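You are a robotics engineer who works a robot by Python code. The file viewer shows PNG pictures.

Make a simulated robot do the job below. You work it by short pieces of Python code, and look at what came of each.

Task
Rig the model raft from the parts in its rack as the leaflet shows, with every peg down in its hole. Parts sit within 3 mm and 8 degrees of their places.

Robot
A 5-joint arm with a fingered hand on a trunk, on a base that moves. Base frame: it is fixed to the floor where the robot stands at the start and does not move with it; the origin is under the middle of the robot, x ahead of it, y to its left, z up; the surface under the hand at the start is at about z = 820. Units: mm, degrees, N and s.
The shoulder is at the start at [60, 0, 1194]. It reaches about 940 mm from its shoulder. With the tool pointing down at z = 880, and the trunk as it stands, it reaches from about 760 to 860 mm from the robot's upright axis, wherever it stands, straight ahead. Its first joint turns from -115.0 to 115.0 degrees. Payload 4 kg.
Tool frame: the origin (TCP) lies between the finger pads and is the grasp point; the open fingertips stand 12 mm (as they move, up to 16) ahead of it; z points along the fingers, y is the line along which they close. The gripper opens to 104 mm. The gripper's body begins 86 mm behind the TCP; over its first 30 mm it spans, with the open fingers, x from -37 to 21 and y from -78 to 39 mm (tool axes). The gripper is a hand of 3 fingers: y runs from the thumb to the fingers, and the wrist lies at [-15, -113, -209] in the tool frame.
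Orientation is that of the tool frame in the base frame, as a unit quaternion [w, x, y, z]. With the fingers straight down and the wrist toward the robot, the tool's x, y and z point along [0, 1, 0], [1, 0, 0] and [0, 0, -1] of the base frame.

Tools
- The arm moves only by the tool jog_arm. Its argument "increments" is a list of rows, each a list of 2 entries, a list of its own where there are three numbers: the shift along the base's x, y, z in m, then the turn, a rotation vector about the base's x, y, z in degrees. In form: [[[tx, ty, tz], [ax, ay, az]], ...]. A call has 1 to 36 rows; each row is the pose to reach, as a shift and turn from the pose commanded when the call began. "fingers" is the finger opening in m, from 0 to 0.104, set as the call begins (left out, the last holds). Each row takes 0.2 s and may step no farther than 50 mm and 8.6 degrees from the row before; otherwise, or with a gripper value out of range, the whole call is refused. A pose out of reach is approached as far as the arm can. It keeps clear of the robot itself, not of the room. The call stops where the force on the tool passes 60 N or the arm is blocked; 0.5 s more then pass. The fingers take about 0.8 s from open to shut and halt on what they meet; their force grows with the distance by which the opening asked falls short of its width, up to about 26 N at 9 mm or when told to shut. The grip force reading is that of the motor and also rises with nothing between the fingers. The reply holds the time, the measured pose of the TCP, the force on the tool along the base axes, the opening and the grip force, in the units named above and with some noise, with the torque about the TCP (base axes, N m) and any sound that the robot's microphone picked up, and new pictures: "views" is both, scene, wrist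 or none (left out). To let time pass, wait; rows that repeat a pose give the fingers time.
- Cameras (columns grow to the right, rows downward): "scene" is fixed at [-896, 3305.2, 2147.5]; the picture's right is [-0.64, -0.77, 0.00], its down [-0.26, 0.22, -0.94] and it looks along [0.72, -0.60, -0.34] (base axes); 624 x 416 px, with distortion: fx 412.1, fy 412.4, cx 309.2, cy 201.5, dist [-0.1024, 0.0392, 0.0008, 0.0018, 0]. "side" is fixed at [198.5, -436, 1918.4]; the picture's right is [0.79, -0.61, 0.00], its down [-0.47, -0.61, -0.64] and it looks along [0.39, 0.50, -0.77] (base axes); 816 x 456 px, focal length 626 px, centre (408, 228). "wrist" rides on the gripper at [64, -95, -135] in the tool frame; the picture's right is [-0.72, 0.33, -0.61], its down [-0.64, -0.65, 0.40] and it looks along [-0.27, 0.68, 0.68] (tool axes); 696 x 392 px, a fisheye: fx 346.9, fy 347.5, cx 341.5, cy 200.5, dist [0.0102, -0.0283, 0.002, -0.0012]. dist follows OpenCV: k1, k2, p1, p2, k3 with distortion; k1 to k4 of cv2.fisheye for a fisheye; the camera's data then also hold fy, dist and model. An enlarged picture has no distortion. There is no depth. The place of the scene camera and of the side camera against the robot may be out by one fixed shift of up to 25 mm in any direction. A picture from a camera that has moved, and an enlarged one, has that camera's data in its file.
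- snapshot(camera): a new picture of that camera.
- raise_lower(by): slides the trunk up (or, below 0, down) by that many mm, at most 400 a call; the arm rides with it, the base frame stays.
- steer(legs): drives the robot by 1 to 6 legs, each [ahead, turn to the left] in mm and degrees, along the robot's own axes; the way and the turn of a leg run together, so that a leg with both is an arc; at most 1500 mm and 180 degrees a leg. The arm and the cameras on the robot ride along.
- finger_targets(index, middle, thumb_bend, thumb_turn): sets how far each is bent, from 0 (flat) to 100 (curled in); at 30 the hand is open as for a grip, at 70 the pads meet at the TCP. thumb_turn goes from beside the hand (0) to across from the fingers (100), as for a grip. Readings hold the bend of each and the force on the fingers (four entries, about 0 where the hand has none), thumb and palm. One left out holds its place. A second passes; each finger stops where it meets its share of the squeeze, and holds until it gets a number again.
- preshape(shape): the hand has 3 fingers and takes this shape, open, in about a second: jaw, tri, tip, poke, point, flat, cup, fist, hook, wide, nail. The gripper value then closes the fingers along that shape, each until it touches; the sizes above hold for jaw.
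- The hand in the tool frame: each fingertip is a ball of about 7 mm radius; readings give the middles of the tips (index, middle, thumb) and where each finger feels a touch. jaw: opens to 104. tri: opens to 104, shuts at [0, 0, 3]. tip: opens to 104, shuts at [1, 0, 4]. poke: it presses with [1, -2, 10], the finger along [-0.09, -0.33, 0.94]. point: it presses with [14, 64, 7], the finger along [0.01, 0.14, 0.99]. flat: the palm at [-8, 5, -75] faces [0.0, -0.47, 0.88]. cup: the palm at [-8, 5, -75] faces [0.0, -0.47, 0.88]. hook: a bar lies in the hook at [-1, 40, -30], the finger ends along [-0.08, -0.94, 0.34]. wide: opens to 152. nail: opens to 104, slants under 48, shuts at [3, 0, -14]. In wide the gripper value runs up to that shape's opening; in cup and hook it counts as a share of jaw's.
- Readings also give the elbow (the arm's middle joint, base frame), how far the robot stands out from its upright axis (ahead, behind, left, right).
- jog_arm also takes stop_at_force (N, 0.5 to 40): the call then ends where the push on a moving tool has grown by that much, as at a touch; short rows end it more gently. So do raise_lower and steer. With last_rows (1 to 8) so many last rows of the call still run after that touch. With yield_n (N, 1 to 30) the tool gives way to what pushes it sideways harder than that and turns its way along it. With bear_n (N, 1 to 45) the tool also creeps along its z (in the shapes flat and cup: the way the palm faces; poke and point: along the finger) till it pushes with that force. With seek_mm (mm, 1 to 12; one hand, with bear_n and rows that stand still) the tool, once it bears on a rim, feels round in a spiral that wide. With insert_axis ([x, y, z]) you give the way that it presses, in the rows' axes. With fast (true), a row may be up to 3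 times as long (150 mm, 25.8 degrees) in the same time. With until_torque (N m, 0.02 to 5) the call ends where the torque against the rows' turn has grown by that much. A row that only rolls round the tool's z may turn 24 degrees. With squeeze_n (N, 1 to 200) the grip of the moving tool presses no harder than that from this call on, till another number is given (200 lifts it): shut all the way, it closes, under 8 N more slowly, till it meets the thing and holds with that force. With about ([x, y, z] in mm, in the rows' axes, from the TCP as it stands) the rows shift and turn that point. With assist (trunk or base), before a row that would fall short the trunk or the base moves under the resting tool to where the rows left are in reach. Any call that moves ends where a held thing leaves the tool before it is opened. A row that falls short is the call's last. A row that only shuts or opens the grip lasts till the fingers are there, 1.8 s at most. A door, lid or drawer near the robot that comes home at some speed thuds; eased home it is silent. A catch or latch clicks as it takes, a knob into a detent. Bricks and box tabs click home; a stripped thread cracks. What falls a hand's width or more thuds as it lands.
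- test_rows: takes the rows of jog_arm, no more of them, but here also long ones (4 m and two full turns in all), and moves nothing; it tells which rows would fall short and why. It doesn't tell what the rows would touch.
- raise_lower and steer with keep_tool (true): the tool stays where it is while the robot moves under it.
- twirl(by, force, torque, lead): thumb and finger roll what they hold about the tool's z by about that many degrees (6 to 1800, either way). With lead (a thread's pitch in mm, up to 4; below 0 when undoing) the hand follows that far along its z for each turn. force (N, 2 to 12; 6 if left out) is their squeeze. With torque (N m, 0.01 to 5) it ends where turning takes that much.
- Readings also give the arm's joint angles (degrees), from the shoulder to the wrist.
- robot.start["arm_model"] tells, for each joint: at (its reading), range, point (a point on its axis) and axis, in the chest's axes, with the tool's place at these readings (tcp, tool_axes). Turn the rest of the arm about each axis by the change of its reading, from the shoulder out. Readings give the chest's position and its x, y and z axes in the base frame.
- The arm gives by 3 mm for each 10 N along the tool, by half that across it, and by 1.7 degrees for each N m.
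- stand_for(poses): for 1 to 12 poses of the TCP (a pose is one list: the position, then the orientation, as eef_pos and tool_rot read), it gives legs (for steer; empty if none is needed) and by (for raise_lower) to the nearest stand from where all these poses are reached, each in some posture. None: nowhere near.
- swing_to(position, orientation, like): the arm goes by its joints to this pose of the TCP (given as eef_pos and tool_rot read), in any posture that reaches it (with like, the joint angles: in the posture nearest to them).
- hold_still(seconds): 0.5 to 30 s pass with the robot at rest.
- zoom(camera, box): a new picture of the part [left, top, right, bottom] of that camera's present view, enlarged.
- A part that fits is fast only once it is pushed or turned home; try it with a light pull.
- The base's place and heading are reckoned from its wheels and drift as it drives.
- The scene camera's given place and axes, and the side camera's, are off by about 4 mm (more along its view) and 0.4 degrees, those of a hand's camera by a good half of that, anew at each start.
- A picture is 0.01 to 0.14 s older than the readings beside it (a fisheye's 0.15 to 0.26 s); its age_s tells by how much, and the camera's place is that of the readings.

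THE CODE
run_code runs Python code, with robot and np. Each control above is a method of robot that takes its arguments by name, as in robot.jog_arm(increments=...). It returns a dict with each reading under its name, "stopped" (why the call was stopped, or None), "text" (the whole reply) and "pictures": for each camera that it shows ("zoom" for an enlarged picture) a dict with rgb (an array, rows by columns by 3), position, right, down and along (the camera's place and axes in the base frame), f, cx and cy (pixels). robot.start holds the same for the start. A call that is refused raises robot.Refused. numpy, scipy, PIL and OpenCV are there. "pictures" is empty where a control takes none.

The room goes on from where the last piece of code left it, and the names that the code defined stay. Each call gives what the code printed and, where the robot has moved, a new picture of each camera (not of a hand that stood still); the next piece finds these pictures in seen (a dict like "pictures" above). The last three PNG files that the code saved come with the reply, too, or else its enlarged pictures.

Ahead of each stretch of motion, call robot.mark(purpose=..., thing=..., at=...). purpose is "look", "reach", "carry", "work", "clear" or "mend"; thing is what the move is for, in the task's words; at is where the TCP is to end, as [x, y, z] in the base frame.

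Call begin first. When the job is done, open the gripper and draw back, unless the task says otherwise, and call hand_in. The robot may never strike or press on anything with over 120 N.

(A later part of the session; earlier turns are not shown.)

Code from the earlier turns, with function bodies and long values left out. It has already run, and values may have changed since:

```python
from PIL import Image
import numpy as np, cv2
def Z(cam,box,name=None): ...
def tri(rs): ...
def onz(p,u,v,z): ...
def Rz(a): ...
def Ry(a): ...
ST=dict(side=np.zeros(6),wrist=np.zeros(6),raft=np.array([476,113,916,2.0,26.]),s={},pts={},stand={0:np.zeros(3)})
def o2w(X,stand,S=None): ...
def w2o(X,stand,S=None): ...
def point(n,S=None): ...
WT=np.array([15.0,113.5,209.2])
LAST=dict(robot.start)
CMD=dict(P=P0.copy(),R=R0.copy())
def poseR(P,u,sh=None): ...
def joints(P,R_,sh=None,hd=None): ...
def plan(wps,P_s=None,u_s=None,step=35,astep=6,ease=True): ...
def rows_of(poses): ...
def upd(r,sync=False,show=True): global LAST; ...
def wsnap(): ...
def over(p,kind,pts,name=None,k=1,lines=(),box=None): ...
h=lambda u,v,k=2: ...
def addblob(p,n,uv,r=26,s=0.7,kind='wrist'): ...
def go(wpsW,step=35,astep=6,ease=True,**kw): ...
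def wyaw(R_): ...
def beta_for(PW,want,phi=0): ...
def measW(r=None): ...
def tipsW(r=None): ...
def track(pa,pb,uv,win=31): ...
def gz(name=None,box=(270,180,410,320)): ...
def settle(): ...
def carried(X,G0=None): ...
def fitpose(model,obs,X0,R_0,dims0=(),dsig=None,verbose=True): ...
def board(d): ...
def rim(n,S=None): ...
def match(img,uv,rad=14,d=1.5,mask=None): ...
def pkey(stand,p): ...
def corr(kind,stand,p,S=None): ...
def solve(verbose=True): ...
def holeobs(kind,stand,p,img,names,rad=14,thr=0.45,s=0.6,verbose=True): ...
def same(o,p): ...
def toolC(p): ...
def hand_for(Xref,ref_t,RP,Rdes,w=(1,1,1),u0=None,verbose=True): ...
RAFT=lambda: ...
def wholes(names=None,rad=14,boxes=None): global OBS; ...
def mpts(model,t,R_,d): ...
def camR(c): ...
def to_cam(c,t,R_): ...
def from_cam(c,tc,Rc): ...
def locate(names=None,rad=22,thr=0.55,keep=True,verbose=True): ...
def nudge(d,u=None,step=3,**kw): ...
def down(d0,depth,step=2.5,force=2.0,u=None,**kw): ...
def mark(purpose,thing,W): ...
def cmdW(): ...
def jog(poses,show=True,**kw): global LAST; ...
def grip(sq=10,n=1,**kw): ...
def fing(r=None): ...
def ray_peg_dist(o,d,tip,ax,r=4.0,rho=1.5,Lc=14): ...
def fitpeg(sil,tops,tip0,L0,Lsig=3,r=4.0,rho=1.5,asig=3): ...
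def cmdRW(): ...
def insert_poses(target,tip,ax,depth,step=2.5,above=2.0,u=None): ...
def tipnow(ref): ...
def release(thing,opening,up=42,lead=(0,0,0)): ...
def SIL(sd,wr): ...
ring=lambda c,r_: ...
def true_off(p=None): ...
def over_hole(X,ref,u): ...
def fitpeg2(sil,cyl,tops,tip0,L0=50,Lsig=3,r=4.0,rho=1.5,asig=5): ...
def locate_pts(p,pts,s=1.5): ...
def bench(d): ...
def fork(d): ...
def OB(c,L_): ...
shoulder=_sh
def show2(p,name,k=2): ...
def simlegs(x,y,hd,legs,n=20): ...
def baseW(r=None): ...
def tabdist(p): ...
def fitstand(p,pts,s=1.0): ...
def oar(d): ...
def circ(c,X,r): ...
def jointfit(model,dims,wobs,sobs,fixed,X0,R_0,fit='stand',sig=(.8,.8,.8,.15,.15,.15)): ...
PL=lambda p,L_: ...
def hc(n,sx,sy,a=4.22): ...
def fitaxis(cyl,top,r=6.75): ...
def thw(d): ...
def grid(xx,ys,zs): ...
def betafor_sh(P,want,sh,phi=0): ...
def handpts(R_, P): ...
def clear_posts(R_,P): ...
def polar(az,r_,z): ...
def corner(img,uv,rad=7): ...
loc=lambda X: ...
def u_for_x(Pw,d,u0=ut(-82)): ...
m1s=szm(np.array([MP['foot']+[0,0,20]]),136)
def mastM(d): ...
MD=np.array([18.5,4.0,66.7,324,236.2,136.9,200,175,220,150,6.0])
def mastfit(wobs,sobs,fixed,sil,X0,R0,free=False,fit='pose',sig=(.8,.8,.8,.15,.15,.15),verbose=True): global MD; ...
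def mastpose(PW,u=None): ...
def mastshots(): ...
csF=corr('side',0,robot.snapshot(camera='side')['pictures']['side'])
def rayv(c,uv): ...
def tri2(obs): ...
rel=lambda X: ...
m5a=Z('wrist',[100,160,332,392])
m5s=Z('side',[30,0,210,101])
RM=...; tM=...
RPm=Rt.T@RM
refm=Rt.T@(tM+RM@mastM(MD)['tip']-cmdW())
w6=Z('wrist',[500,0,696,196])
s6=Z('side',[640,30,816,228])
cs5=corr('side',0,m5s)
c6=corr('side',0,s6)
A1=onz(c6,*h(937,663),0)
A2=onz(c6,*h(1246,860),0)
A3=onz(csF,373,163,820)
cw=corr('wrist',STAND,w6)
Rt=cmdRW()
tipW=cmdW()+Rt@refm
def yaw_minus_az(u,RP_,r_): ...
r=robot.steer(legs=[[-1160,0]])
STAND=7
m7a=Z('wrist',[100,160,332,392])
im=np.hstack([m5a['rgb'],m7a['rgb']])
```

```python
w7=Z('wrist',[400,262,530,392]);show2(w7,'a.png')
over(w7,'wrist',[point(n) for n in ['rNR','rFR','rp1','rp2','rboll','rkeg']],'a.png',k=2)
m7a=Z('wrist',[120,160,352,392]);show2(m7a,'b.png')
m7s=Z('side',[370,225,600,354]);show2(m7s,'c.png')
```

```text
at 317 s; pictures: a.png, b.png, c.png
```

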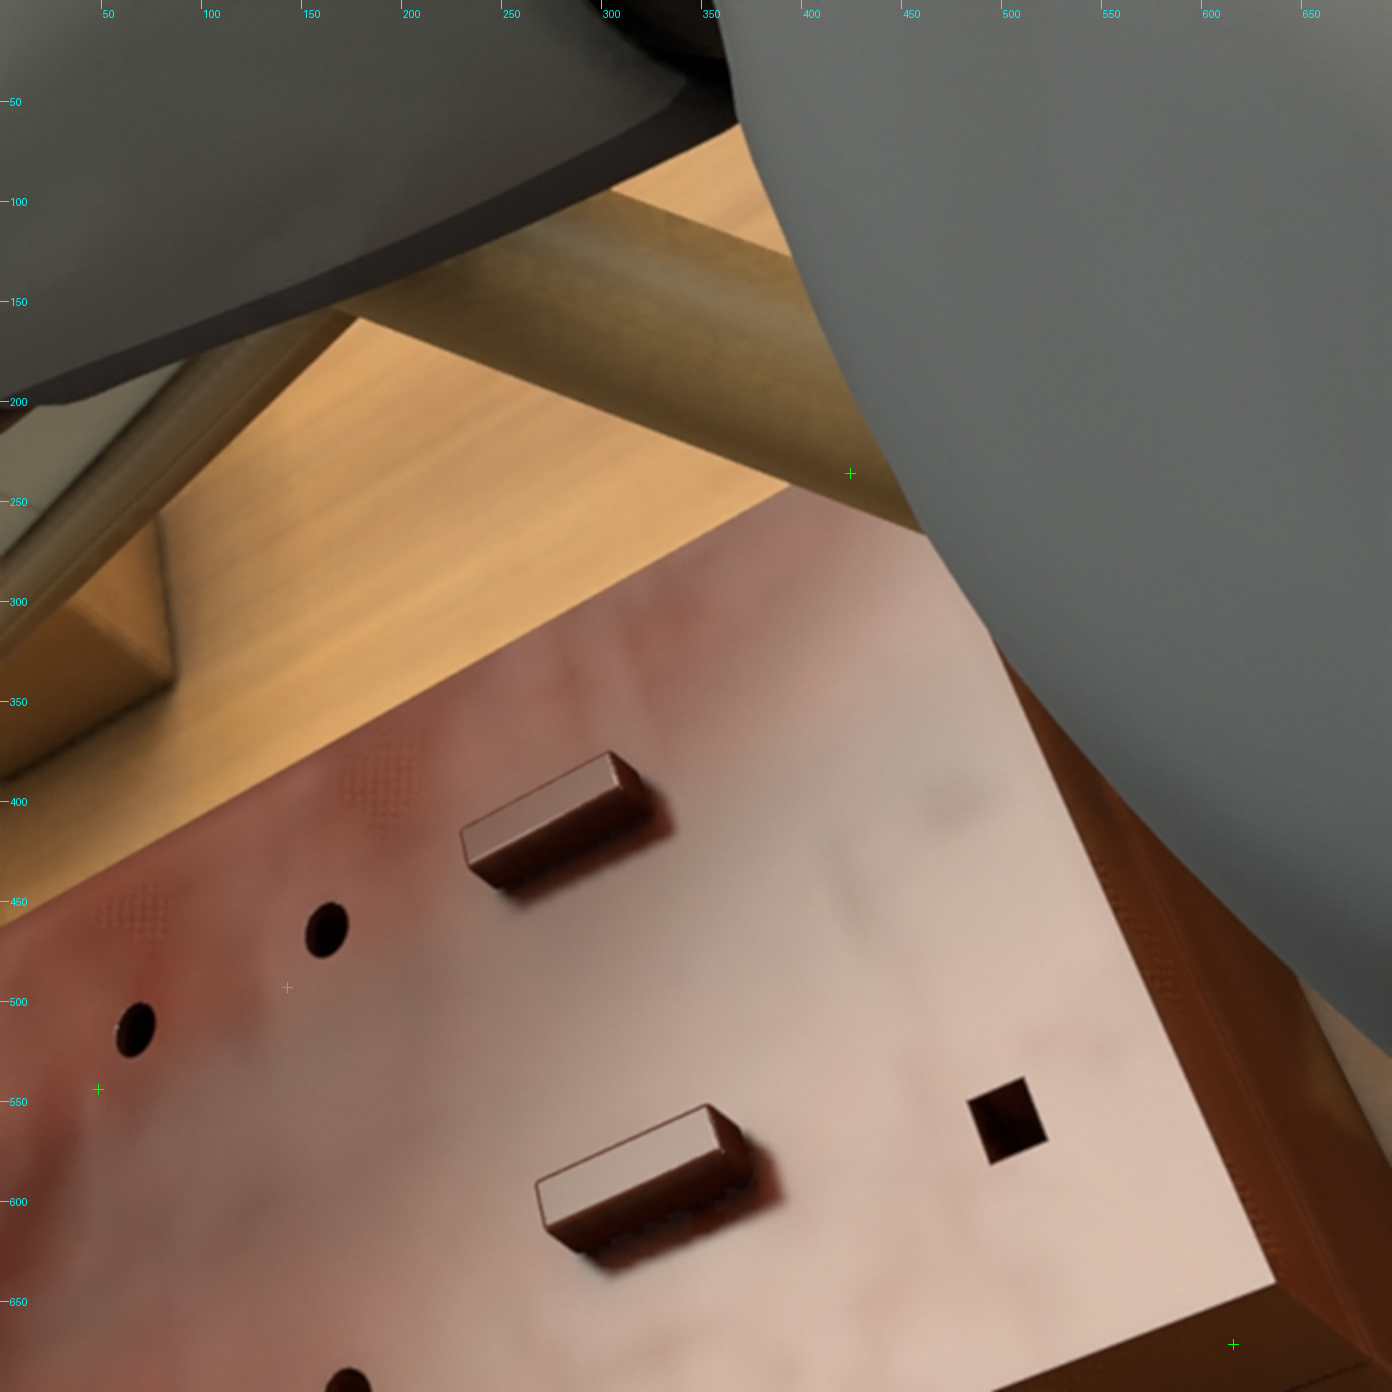

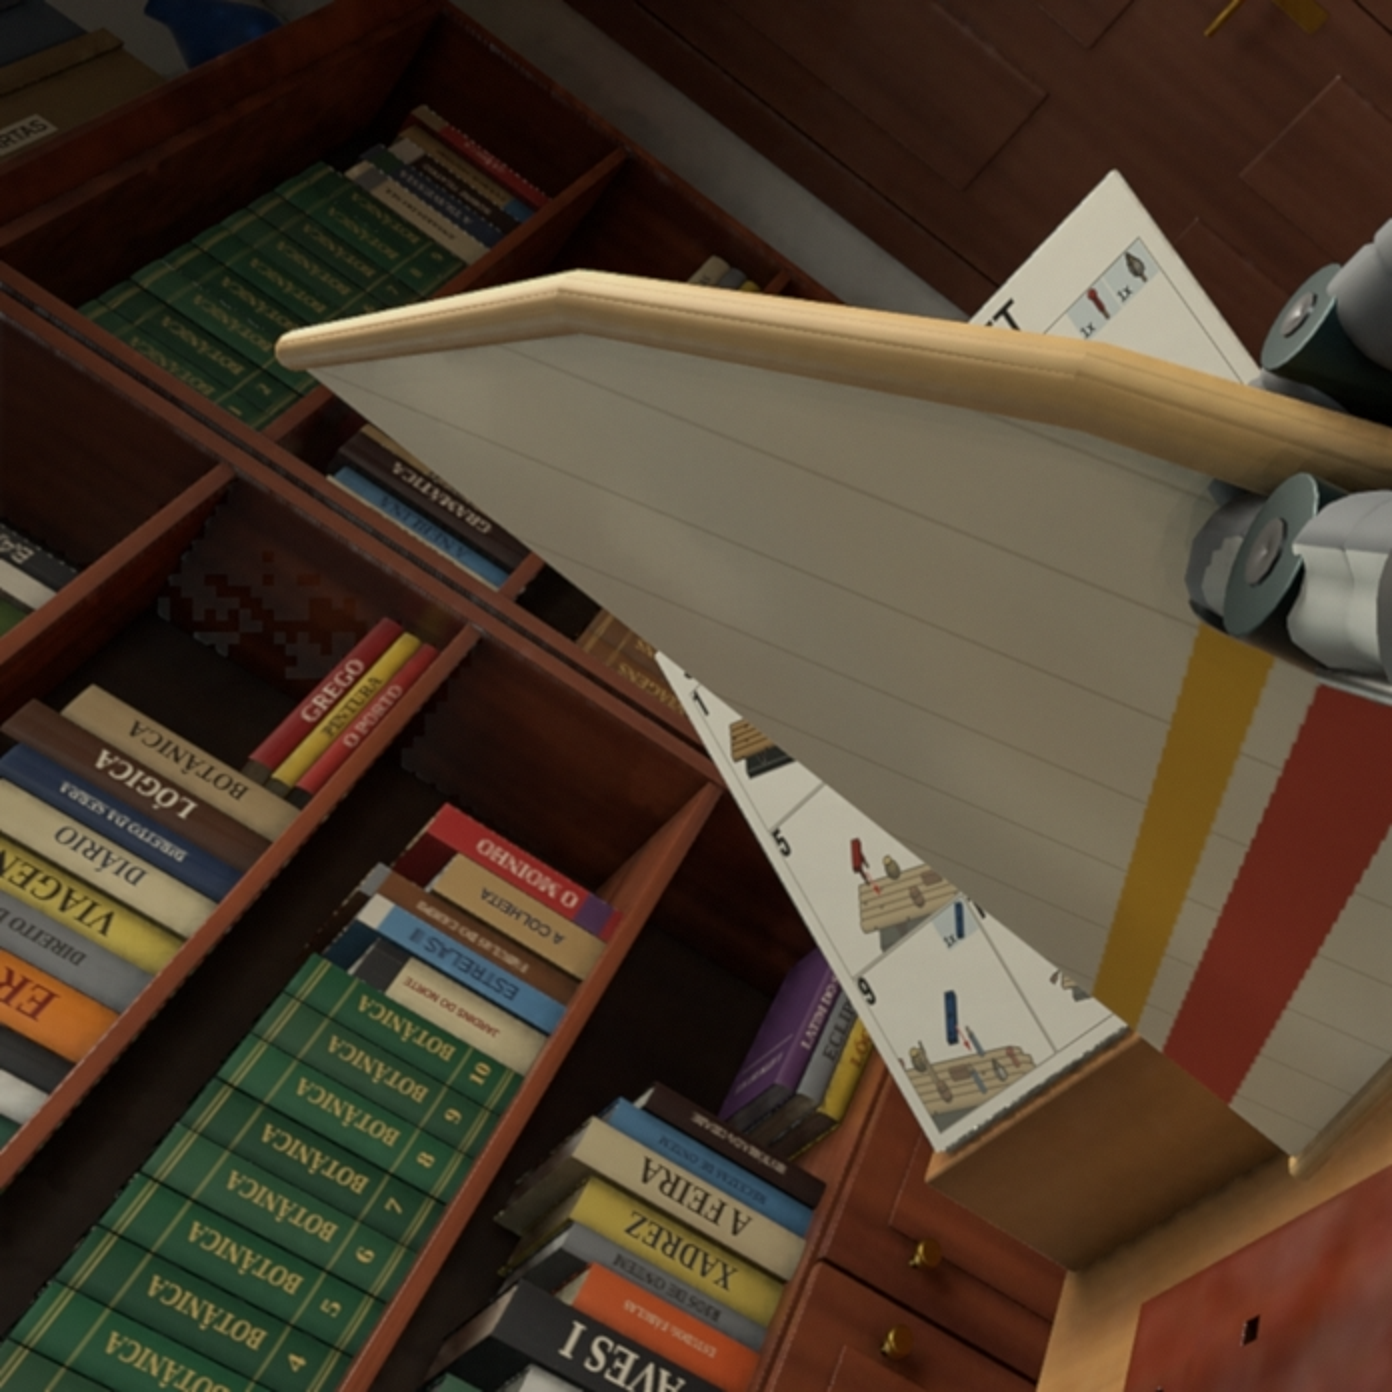

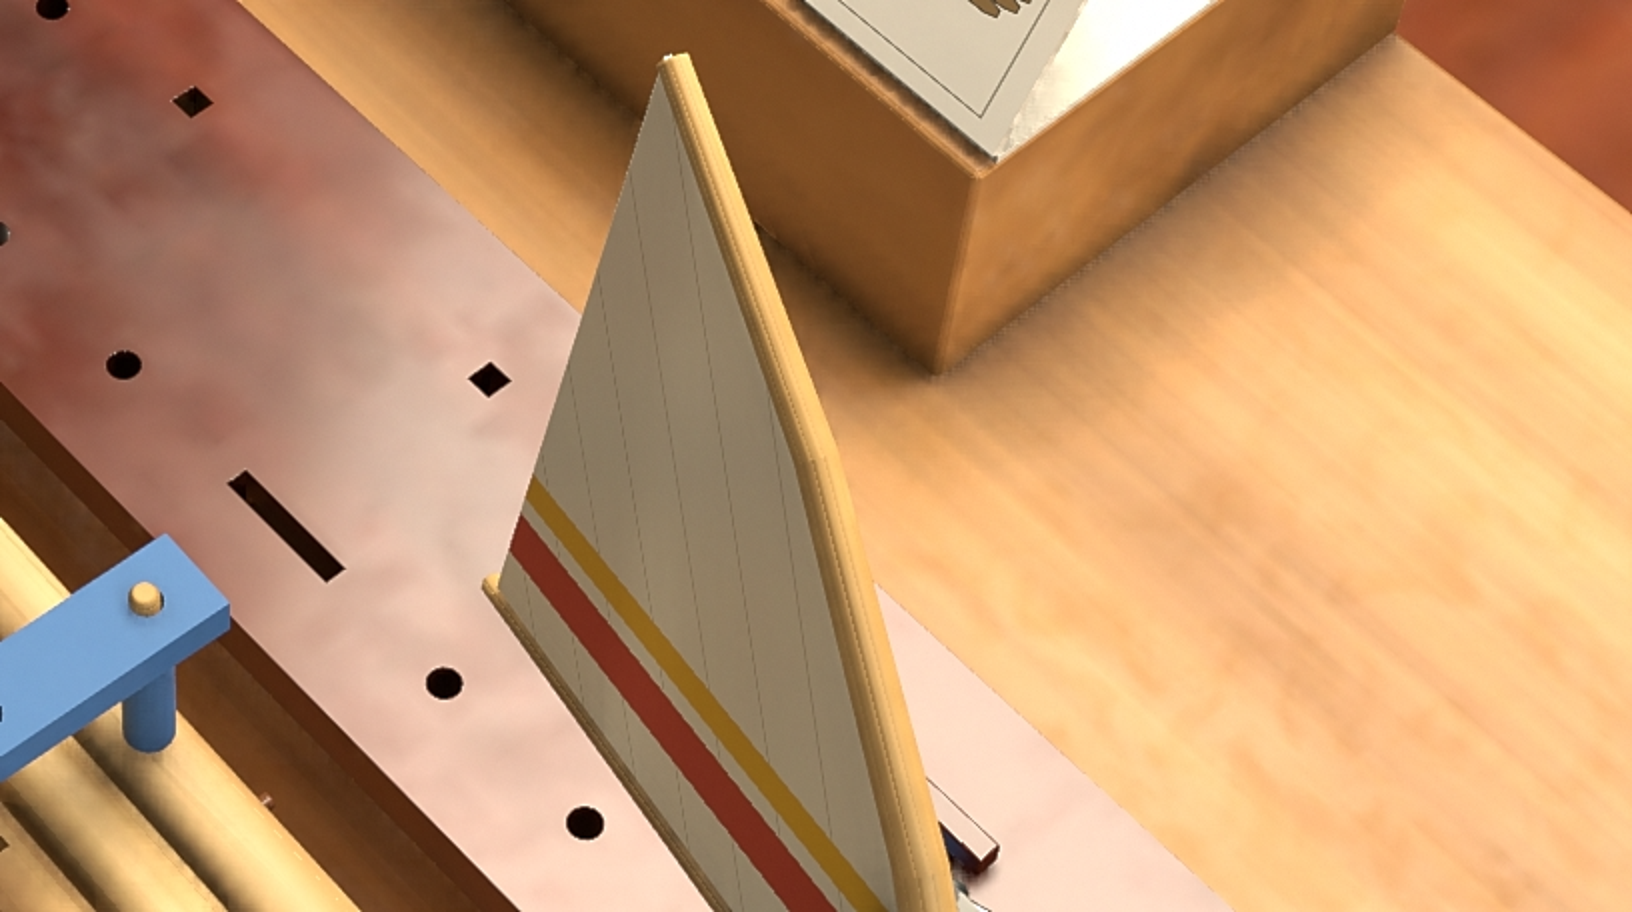

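```python
zr=point('rNR')[2];print(zr,point('rp1'),point('rp2'),point('rNR'),point('rFR'))
RMH=onz(corr('side',0,m1s),*h(805,527),zr);RFH=onz(corr('side',0,m7s),*h(490,379),zr);print(RMH,RFH)
n1,n2=('rp1','rp2') if point('rp1')[1]<point('rp2')[1] else ('rp2','rp1')
fixed=PL(w7,[('rNR',(1275,1282),1.5),(n1,(326,930),1.5),(n2,(136,1030),1.5),(RMH,(1007,1120),1.5)])+PL(m7a,[(RFH,(1251,1329),1.5)])
fitstand(w7,[(o[1],o[2]) for o in fixed[:4]])
wobs=PL(m7a,[('top',(293,352),2),('boom',(1296,1167),3),('yt',(1096,991),1.5),('rb',(1227,1101),1.5)])
sobs=PL(m7s,[('top',(675,59),2),('boom',(491,581),2),('yt',(534,475),2),('rb',(510,548),2)])
silw=[(w7,'wrist',u) for u in [(610,189),(790,257),(360,318),(925,534)]]
Rt=cmdRW();R0=Rt@RPm
tM,RM=mastfit(wobs,sobs,fixed,silw,cmdW()+Rt@refm+R0[:,2]*17.7,R0,fit='stand')
Rt=cmdRW();RPm=Rt.T@RM;refm=Rt.T@(tM+RM@mastM(MD)['tip']-cmdW());print(RPm,refm,true_off(m7a))
tipsT=np.array(LAST['fingertips'])
print('tips in mast frame',(cmdW()+tipsT@Rt.T-tM)@RM)
print(baseW(),o2w(shoulder(),STAND))
```

```text
884.313555446081 [684.41   5.12 884.3 ] [686.76 -39.59 884.3 ] [ 588.65 -174.58  884.31] [ 728.36 -167.18  884.35]
[ 617.34 -148.73  884.31] [680.16  90.17 884.31]
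stand [14.04 40.98  3.  ] rms 0.74 [ 0.1  0.6 -1.  -0.2 -1.3 -0.1  0.9 -0.7]
t [ 477.61 -291.82 1050.5 ] rot [ 0.35 30.25 69.83] sd [1.18 0.55 1.21 0.2  0.2  0.2 ] cam [ 0.04  0.03 -6.23 -1.74  0.38 -0.03] stand [41.2  58.68 -0.44] rms 13.07 max 66.0
[  0.1   0.   -7.8 -11.6   2.6  -0.2   1.4   0.9  -1.7  -1.6  -5.3   1.7   1.6   2.    4.2   3.3   4.2  -3.3  -0.2   3.3  -3.4   1.9  -3.9   2.6  -3.6   4.
  -3.4 -18.    9.2 -20.9  13.6  -2.4  -1.1  66.  -29.6  -1.1  -0.4   1.   -2.2]
[[-0.54  0.02  0.84]
 [-0.01 -1.    0.01]
 [ 0.84 -0.01  0.54]] [-160.77   -6.11 -126.05] (array([-0.48, -1.79, -7.95]), array([ 0. ,  0.4, -0.2]))
tips in mast frame [[ 19.62  -8.17 191.35]
 [ 27.27  -8.63 177.14]
 [ 22.03   2.94 185.67]]
(np.float64(15.869343819890048), np.float64(-610.523375306987), np.float64(89.15964686272397)) [  13.56 -550.9  1194.39]
at 317 s; pictures: none, as the robot has not moved
```

```python
RFH2=onz(corr('side',0,m7s),*h(193,101),zr)
ST['pose'].pop(pkey(STAND,w7),None);ST['stand'][7]=np.array([14.04,40.98,3.0])
fixed=fixed[:4]+PL(m7a,[(RFH2,(1251,1329),1.5)])
R0=Rz(73)@Ry(30)
tM,RM=mastfit(wobs,sobs,fixed,silw,cmdW()-R0@[20,0,170],R0,fit='stand')
Rt=cmdRW();RPm=Rt.T@RM;refm=Rt.T@(tM+RM@mastM(MD)['tip']-cmdW());print(RPm,refm,true_off(m7a))
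print('tips in mast frame',(cmdW()+tipsT@Rt.T-tM)@RM)
print(baseW(),o2w(shoulder(),STAND))
```

```text
t [ 483.37 -305.53 1064.57] rot [ 0.62 30.19 73.65] sd [1.15 0.55 1.21 0.2  0.2  0.19] cam [-0.   -0.    0.19  0.05 -0.09  0.  ] stand [12.48 40.2   3.1 ] rms 0.43 max 1.0
[-0.  -0.   0.2  0.3 -0.6  0.  -0.1 -0.   0.  -0.  -0.7  0.7 -0.4 -1.   0.8  0.7  0.3 -0.3  0.1  0.4  0.3  0.3 -0.8  0.3 -0.1 -0.4  0.4 -0.  -0.2 -0.1 -0.4
  0.5 -0.4 -0.   0.3  0.6  0.3  0.6  0.2]
[[-0.54  0.02  0.84]
 [-0.02 -1.    0.01]
 [ 0.84 -0.01  0.54]] [-147.25   -3.06 -113.13] (array([-0.42, -1.85, -1.53]), array([-0.02,  0.4 , -0.2 ]))
tips in mast frame [[ 16.24  -4.9  172.97]
 [ 23.87  -5.43 158.75]
 [ 18.69   6.18 167.26]]
(np.float64(35.73833131761738), np.float64(-663.0562696510613), np.float64(92.69933386917492)) [  29.75 -603.69 1194.39]
at 317 s; pictures: none, as the robot has not moved
```

```python
sh=o2w(shoulder(),STAND)
print('bow',[np.round(onz(csF,*uv,895)) for uv in [(424,368),(423,387),(415,403),(399,408),(378,405)]])
uM=RPm[:,2].copy()
Tp=np.array([657,-118,zr])
Ph,uh=hand_for(Tp+[0,0,10],refm,RPm,Rz(80),w=(1,1,0.001))
P0=cmdW();u0=CMD['R'][2]
wps=[(np.r_[P0[:2]*.45+Ph[:2]*.55,1170],u0*.45+uh*.55),(Ph+[-6,-5,35],uh),(Ph,uh)]
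ps=plan([(w2o(p,STAND),u) for p,u in wps],step=24,astep=4)
Qs=Rz(ST['stand'][STAND][2]);Mm=mastM(MD)
for P_,R_ in ps:
    Rw=Qs@R_;W=o2w(P_,STAND);tip=W+Rw@refm;print(np.round(W),'tip',np.round(tip),'boom',np.round(tip+Rw@RPm@(Mm['boom']-Mm['tip'])),'wrist',np.round(W-Rw@WT),joints(P_,R_))
print(robot.test_rows(increments=rows_of(ps))['text'])
```

```text
bow [array([533., -48., 895.]), array([509., -76., 895.]), array([481., -90., 895.]), array([454., -81., 895.]), array([428., -55., 895.])]
hand [ 661.04 -102.26 1079.31] u [0.84 0.01 0.54] left [ 0.    0.   -0.95]
[ 520. -207. 1200.] tip [ 488. -306. 1046.] boom [ 569.  -37. 1066.] wrist [ 351. -372. 1170.] [ 57.1  30.  123.1 -66.3 396.5]
[ 534. -197. 1197.] tip [ 504. -289. 1038.] boom [ 583.  -21. 1071.] wrist [ 365. -361. 1158.] [ 57.   33.6 119.3 -68.2 415.4]
[ 550. -185. 1191.] tip [ 524. -268. 1027.] boom [ 601.   -2. 1077.] wrist [ 383. -348. 1141.] [ 56.9  38.2 114.2 -70.4 439.8]
[ 566. -173. 1185.] tip [ 543. -247. 1016.] boom [ 618.   16. 1081.] wrist [ 401. -334. 1122.] [ 56.9  43.  108.7 -72.4 465.2]
[ 582. -161. 1177.] tip [ 563. -226. 1004.] boom [ 633.   34. 1085.] wrist [ 420. -319. 1103.] [ 56.8  47.9 102.8 -74.1 491.4]
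[ 598. -150. 1168.] tip [ 582. -204.  992.] boom [ 648.   51. 1089.] wrist [ 438. -305. 1083.] [ 56.7  53.   96.4 -75.4 518.4]
[ 612. -139. 1160.] tip [ 599. -184.  980.] boom [ 661.   66. 1093.] wrist [ 456. -291. 1063.] [ 56.6  58.   89.7 -76.4 544.7]
[ 625. -129. 1151.] tip [ 616. -164.  968.] boom [ 672.   80. 1096.] wrist [ 473. -278. 1042.] [ 56.6  63.2  82.5 -77.  571.1]
[ 639. -119. 1139.] tip [ 633. -143.  955.] boom [ 683.   94. 1097.] wrist [ 491. -264. 1020.] [ 56.5  68.9  74.1 -77.  598.9]
[ 651. -110. 1124.] tip [ 647. -127.  939.] boom [ 692.  105. 1091.] wrist [ 506. -252.  998.] [ 56.4  74.7  65.7 -76.1 623.5]
[ 658. -105. 1104.] tip [ 654. -121.  919.] boom [ 698.  110. 1073.] wrist [ 513. -246.  978.] [ 56.4  79.2  59.8 -74.9 638.9]
[ 660. -103. 1088.] tip [ 656. -119.  903.] boom [ 701.  113. 1056.] wrist [ 516. -244.  961.] [ 56.4  82.5  56.  -74.4 647.9]
[ 661. -102. 1079.] tip [ 657. -118.  894.] boom [ 702.  113. 1048.] wrist [ 517. -244.  953.] [ 56.4  84.1  54.2 -74.1 652. ]
every row is in reach
fingertips at the last pose, as now bent (base frame): [[639.0, -149.0, 1084.0], [641.0, -142.0, 1070.0], [629.0, -144.0, 1079.0]]
at 317 s; pictures: scene, wrist, side
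```

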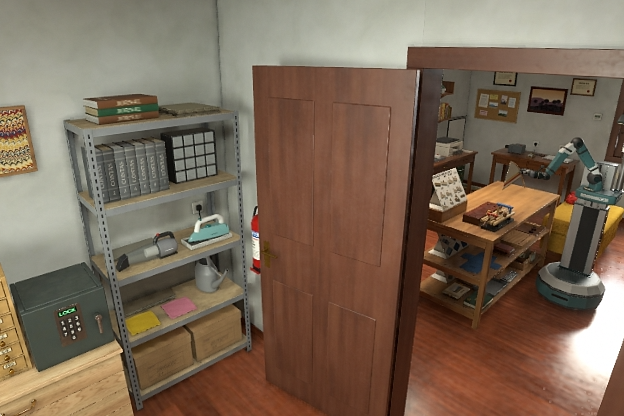

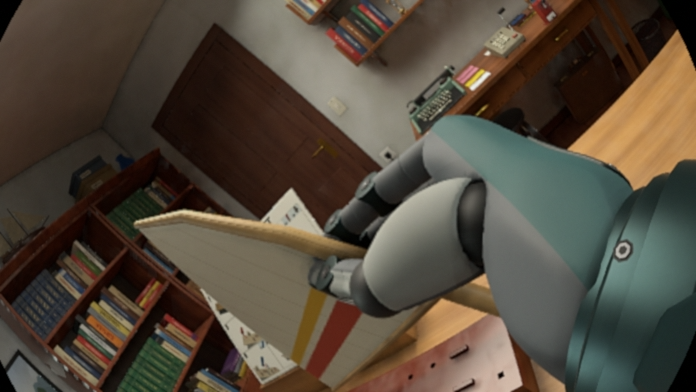

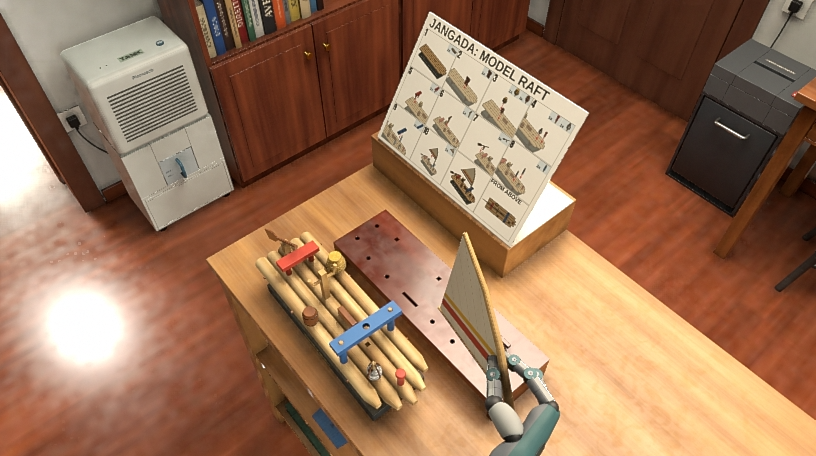

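```python
mark('mend','mast',Ph-[0,0,10])
r=jog(ps)
print(LAST['fingertips'],LAST['finger forces'])
r=down([0,0,-3],14,step=2.5,force=2.0)
settle()
print(cmdW(),LAST['fingertips'],LAST['finger forces'],LAST['mean force'])
m8a=Z('wrist',[120,160,352,392])
sc8=Z('scene',[450,165,554,234]);show2(sc8,'b.png')
im=np.hstack([m7a['rgb'],m8a['rgb']]);Image.fromarray(im).save('a.png')
```

```text
t 319.9 stop None P [ 634.5 -148.  1078.6] dP [-0.81 -0.57 -0.71] dR [-0.16 -0.04 -0.03] yaw -15.1 F [0.1, -0.2, -0.7] open 2.8 grip 15.6 ff [6.7, 5.0, 0.0, 0.0, 11.3, 0.0]
[[4.7, 4.0, 3.1], [-10.6, 4.0, 0.9], [-1.2, -7.2, 2.0]] [6.7, 5.0, 0.0, 0.0, 11.3, 0.0]
t 321.8 stop stopped in row 6: the force on the tool changed by as much as was asked; the commanded pose now lies on the row's line, as far along as the tool got P [ 634.  -147.1 1068.5] dP [-1.31  0.33  0.  ] dR [-0.16 -0.04 -0.03] yaw -15.1 F [-0.8, 1.0, 1.3] open 3.1 grip 15.6 ff [6.8, 4.9, 0.0, 0.0, 11.4, 0.0]
[ 661.04 -102.26 1068.5 ] [[4.7, 4.0, 3.1], [-10.6, 4.0, 0.9], [-1.2, -7.2, 2.0]] [7.0, 5.1, 0.1, 0.0, 11.8, 0.0] [0.52, 0.13, 0.52]
at 322 s; pictures: scene, wrist, side, b.png, a.png
```

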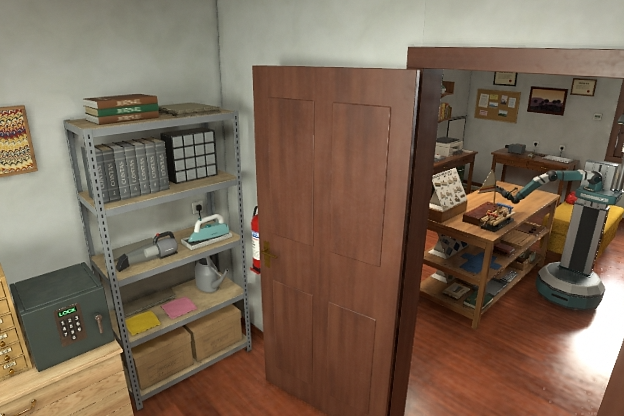

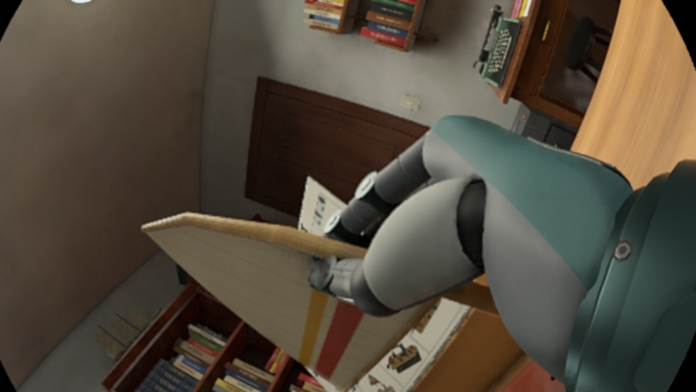

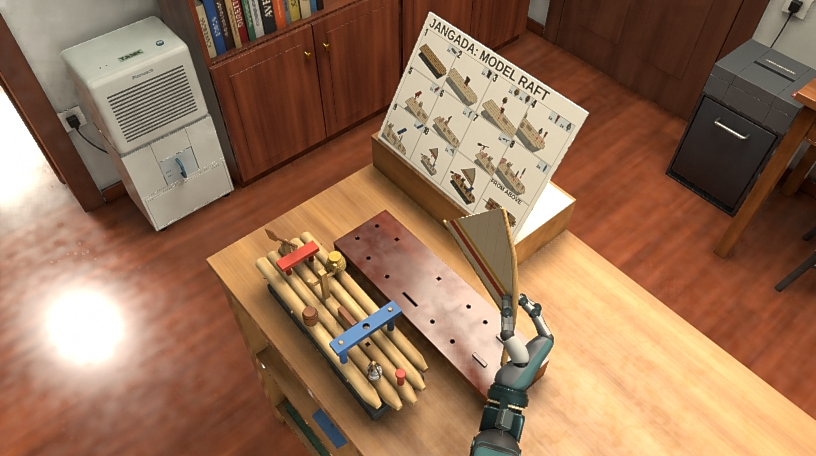

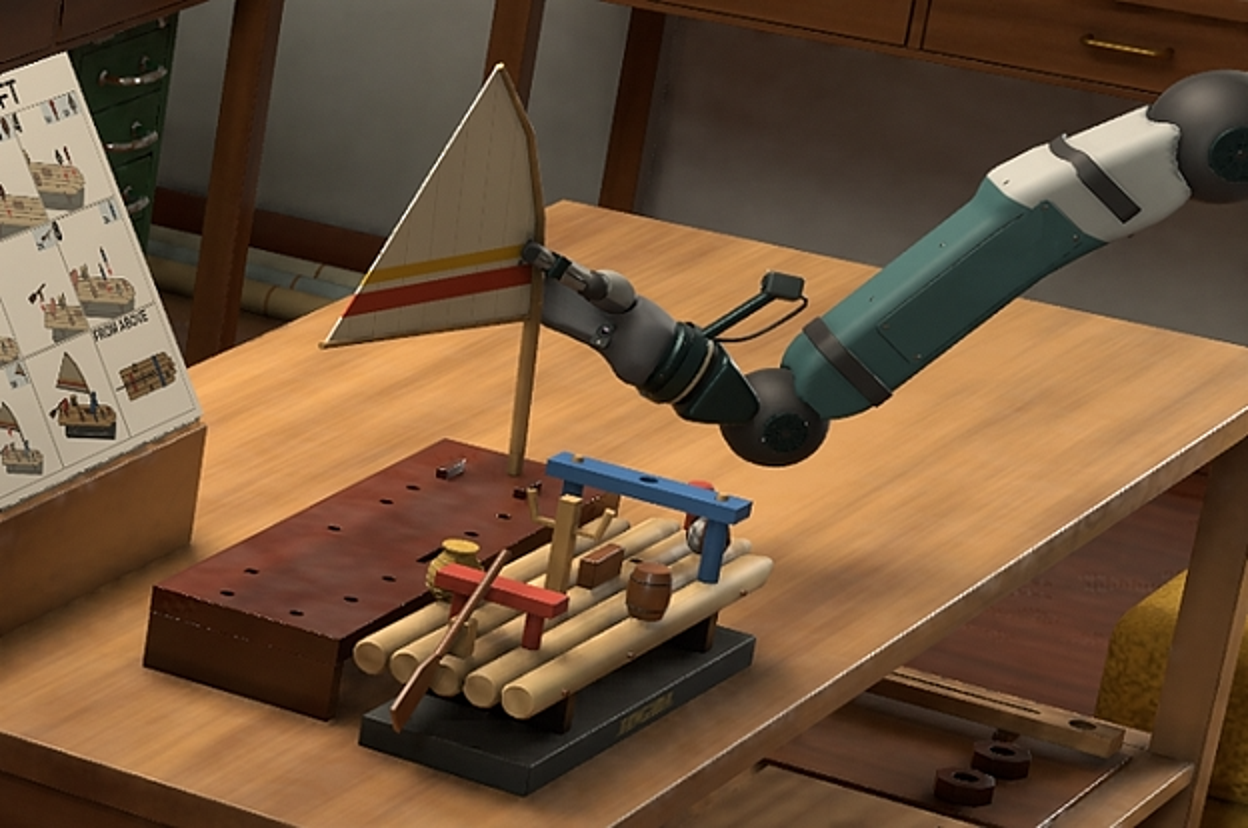

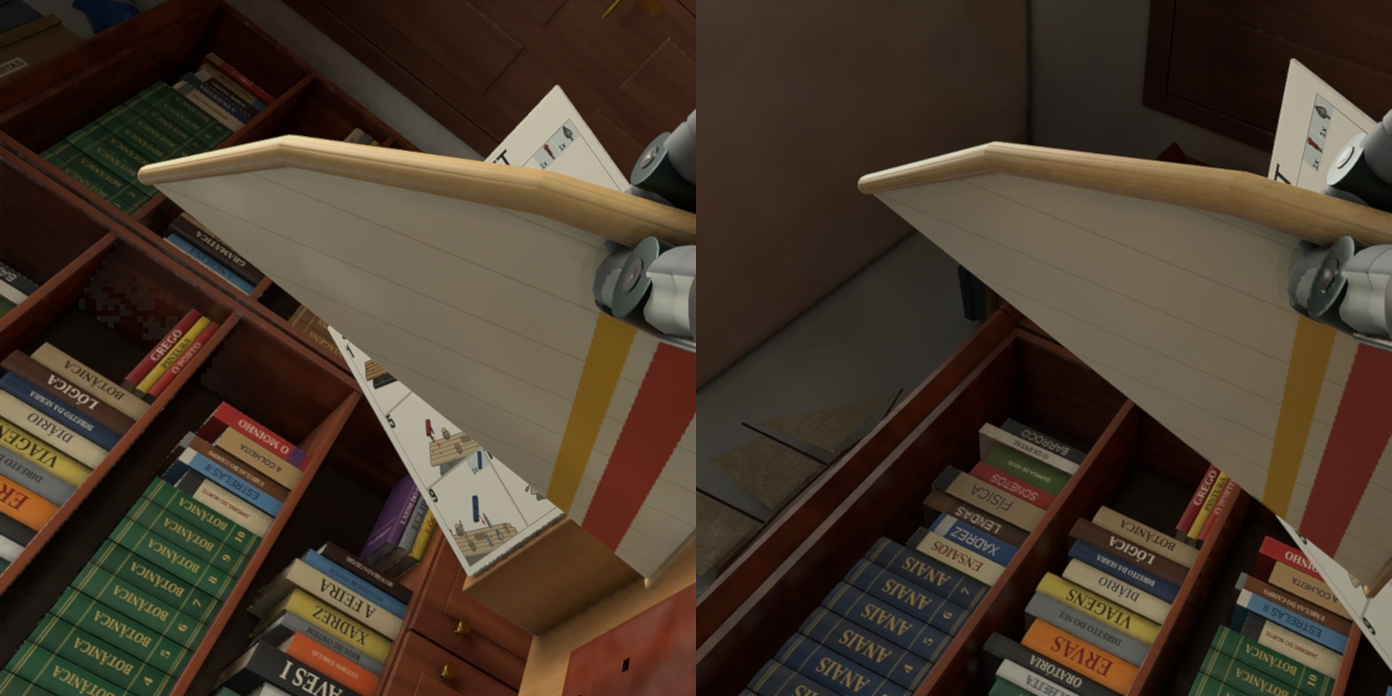

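```python
piv_t=np.array([-1.2,-2.5,1.0])
PIVW=cmdW()+cmdRW()@piv_t
u_s=CMD['R'][2].copy()
def pivot_pose(ang,dz):
    u=Ry(ang)@u_s;P=PIVW.copy()
    for i in range(5): Rr=poseR(w2o(P,STAND),u);P=PIVW+[0,0,dz]-Qs@Rr@piv_t
    return w2o(P,STAND),Rr
print(Ry(14)@u_s,Ry(40)@u_s)
ps=[pivot_pose(0,-0.8)]+[pivot_pose(a,-0.8-a*0.04) for a in [1.5,4,7,10,12.5,14]]
r=jog(ps);settle()
print(cmdW(),LAST['fingertips'],LAST['finger forces'],LAST['mean force'])
m9a=Z('wrist',[120,160,352,392])
sc9=Z('scene',[450,165,554,234]);show2(sc9,'b.png')
im=np.hstack([m8a['rgb'],m9a['rgb']]);Image.fromarray(im).save('a.png')
```

```text
[0.95 0.01 0.32] [ 0.99  0.01 -0.13]
t 324.1 stop None P [ 634.6 -148.7 1068.4] dP [-0.62 -1.3   0.91] dR [ 0.26 -0.02  0.04] yaw -18.5 F [0.4, 0.4, 2.5] open 3.2 grip 16.1 ff [7.1, 4.4, 0.0, 0.1, 11.7, 0.0]
[ 660.95 -102.23 1067.49] [[4.7, 4.0, 3.1], [-10.6, 4.0, 0.9], [0.6, -7.4, 1.5]] [7.2, 4.5, 0.0, 0.1, 11.8, 0.1] [0.3, 0.99, 2.21]
at 325 s; pictures: scene, wrist, side, b.png, a.png
```

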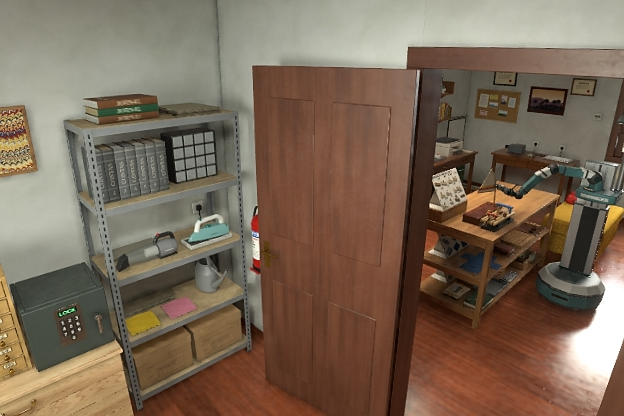

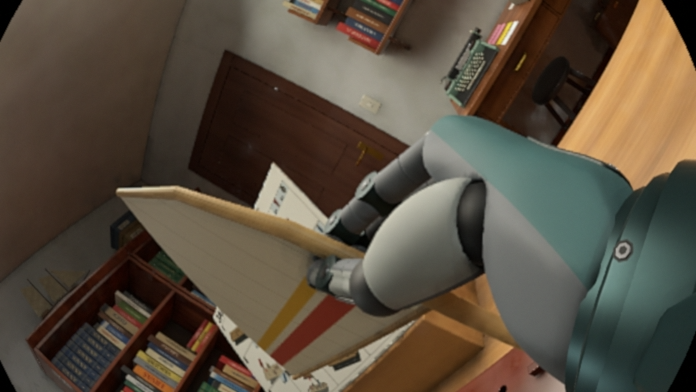

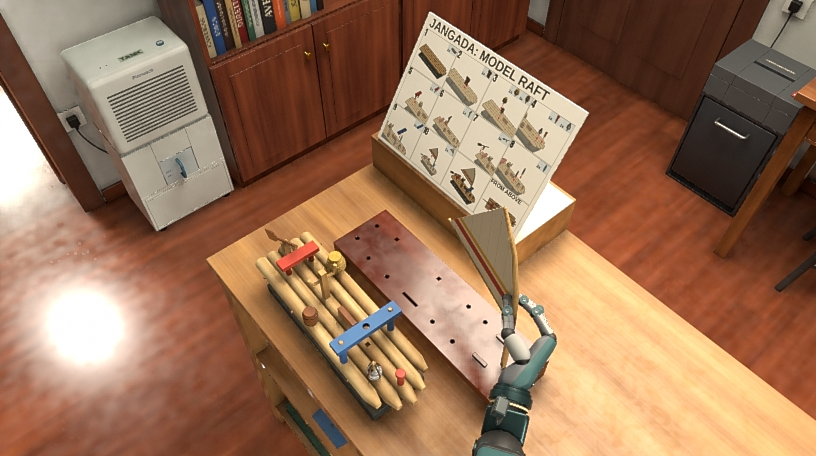

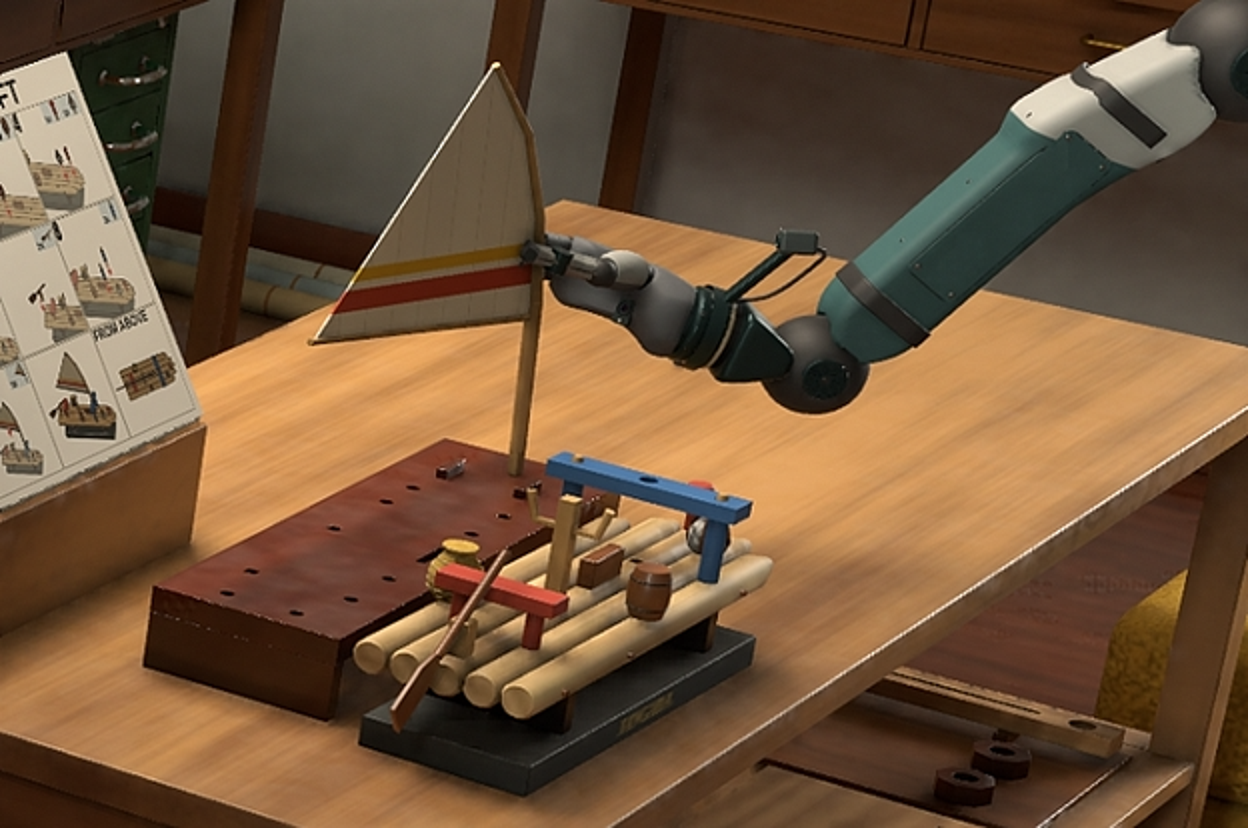

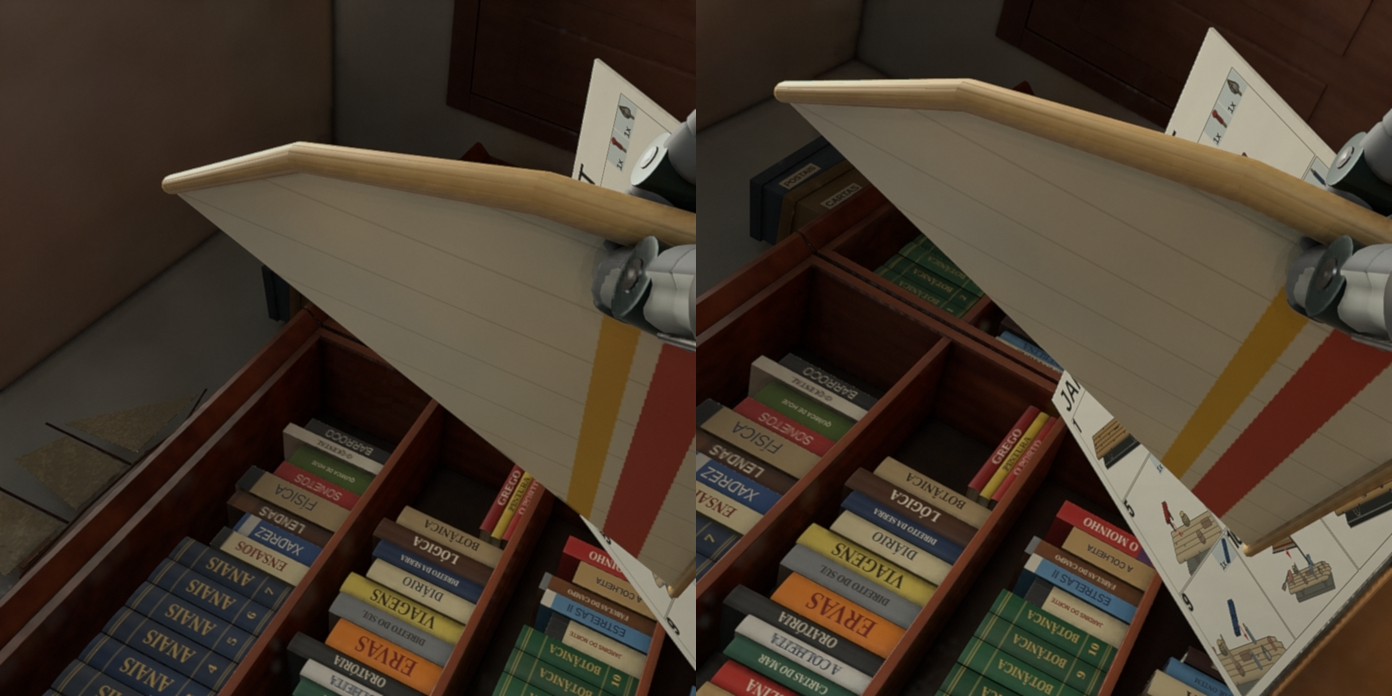

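```python
ps=[pivot_pose(a,-0.8-a*0.045) for a in [15.5,18,21,24,27,30,33,36,39,41.5,43,44]]
r=jog(ps);settle()
print(cmdW(),LAST['fingertips'],LAST['finger forces'],LAST['mean force'])
m10=wsnap()
sc10=Z('scene',[450,165,554,234]);show2(sc10,'b.png')
m10c=Z('wrist',[400,262,530,392]);show2(m10c,'a.png')
```

```text
t 327.4 stop None P [ 634.1 -146.8 1066.6] dP [-1.28  0.07 -0.02] dR [ 0.23 -0.17  0.08] yaw -19.5 F [1.1, 0.7, 3.2] open 3.2 grip 15.7 ff [6.9, 5.1, 0.0, 0.1, 12.1, 0.1]
[ 661.08 -101.7  1066.62] [[5.4, 3.5, 3.0], [-10.7, 4.3, 2.1], [0.6, -7.4, 1.5]] [6.5, 5.4, 0.1, 0.1, 11.8, 0.0] [0.57, 0.54, 3.1]
at 328 s; pictures: scene, wrist, side, b.png, a.png
```

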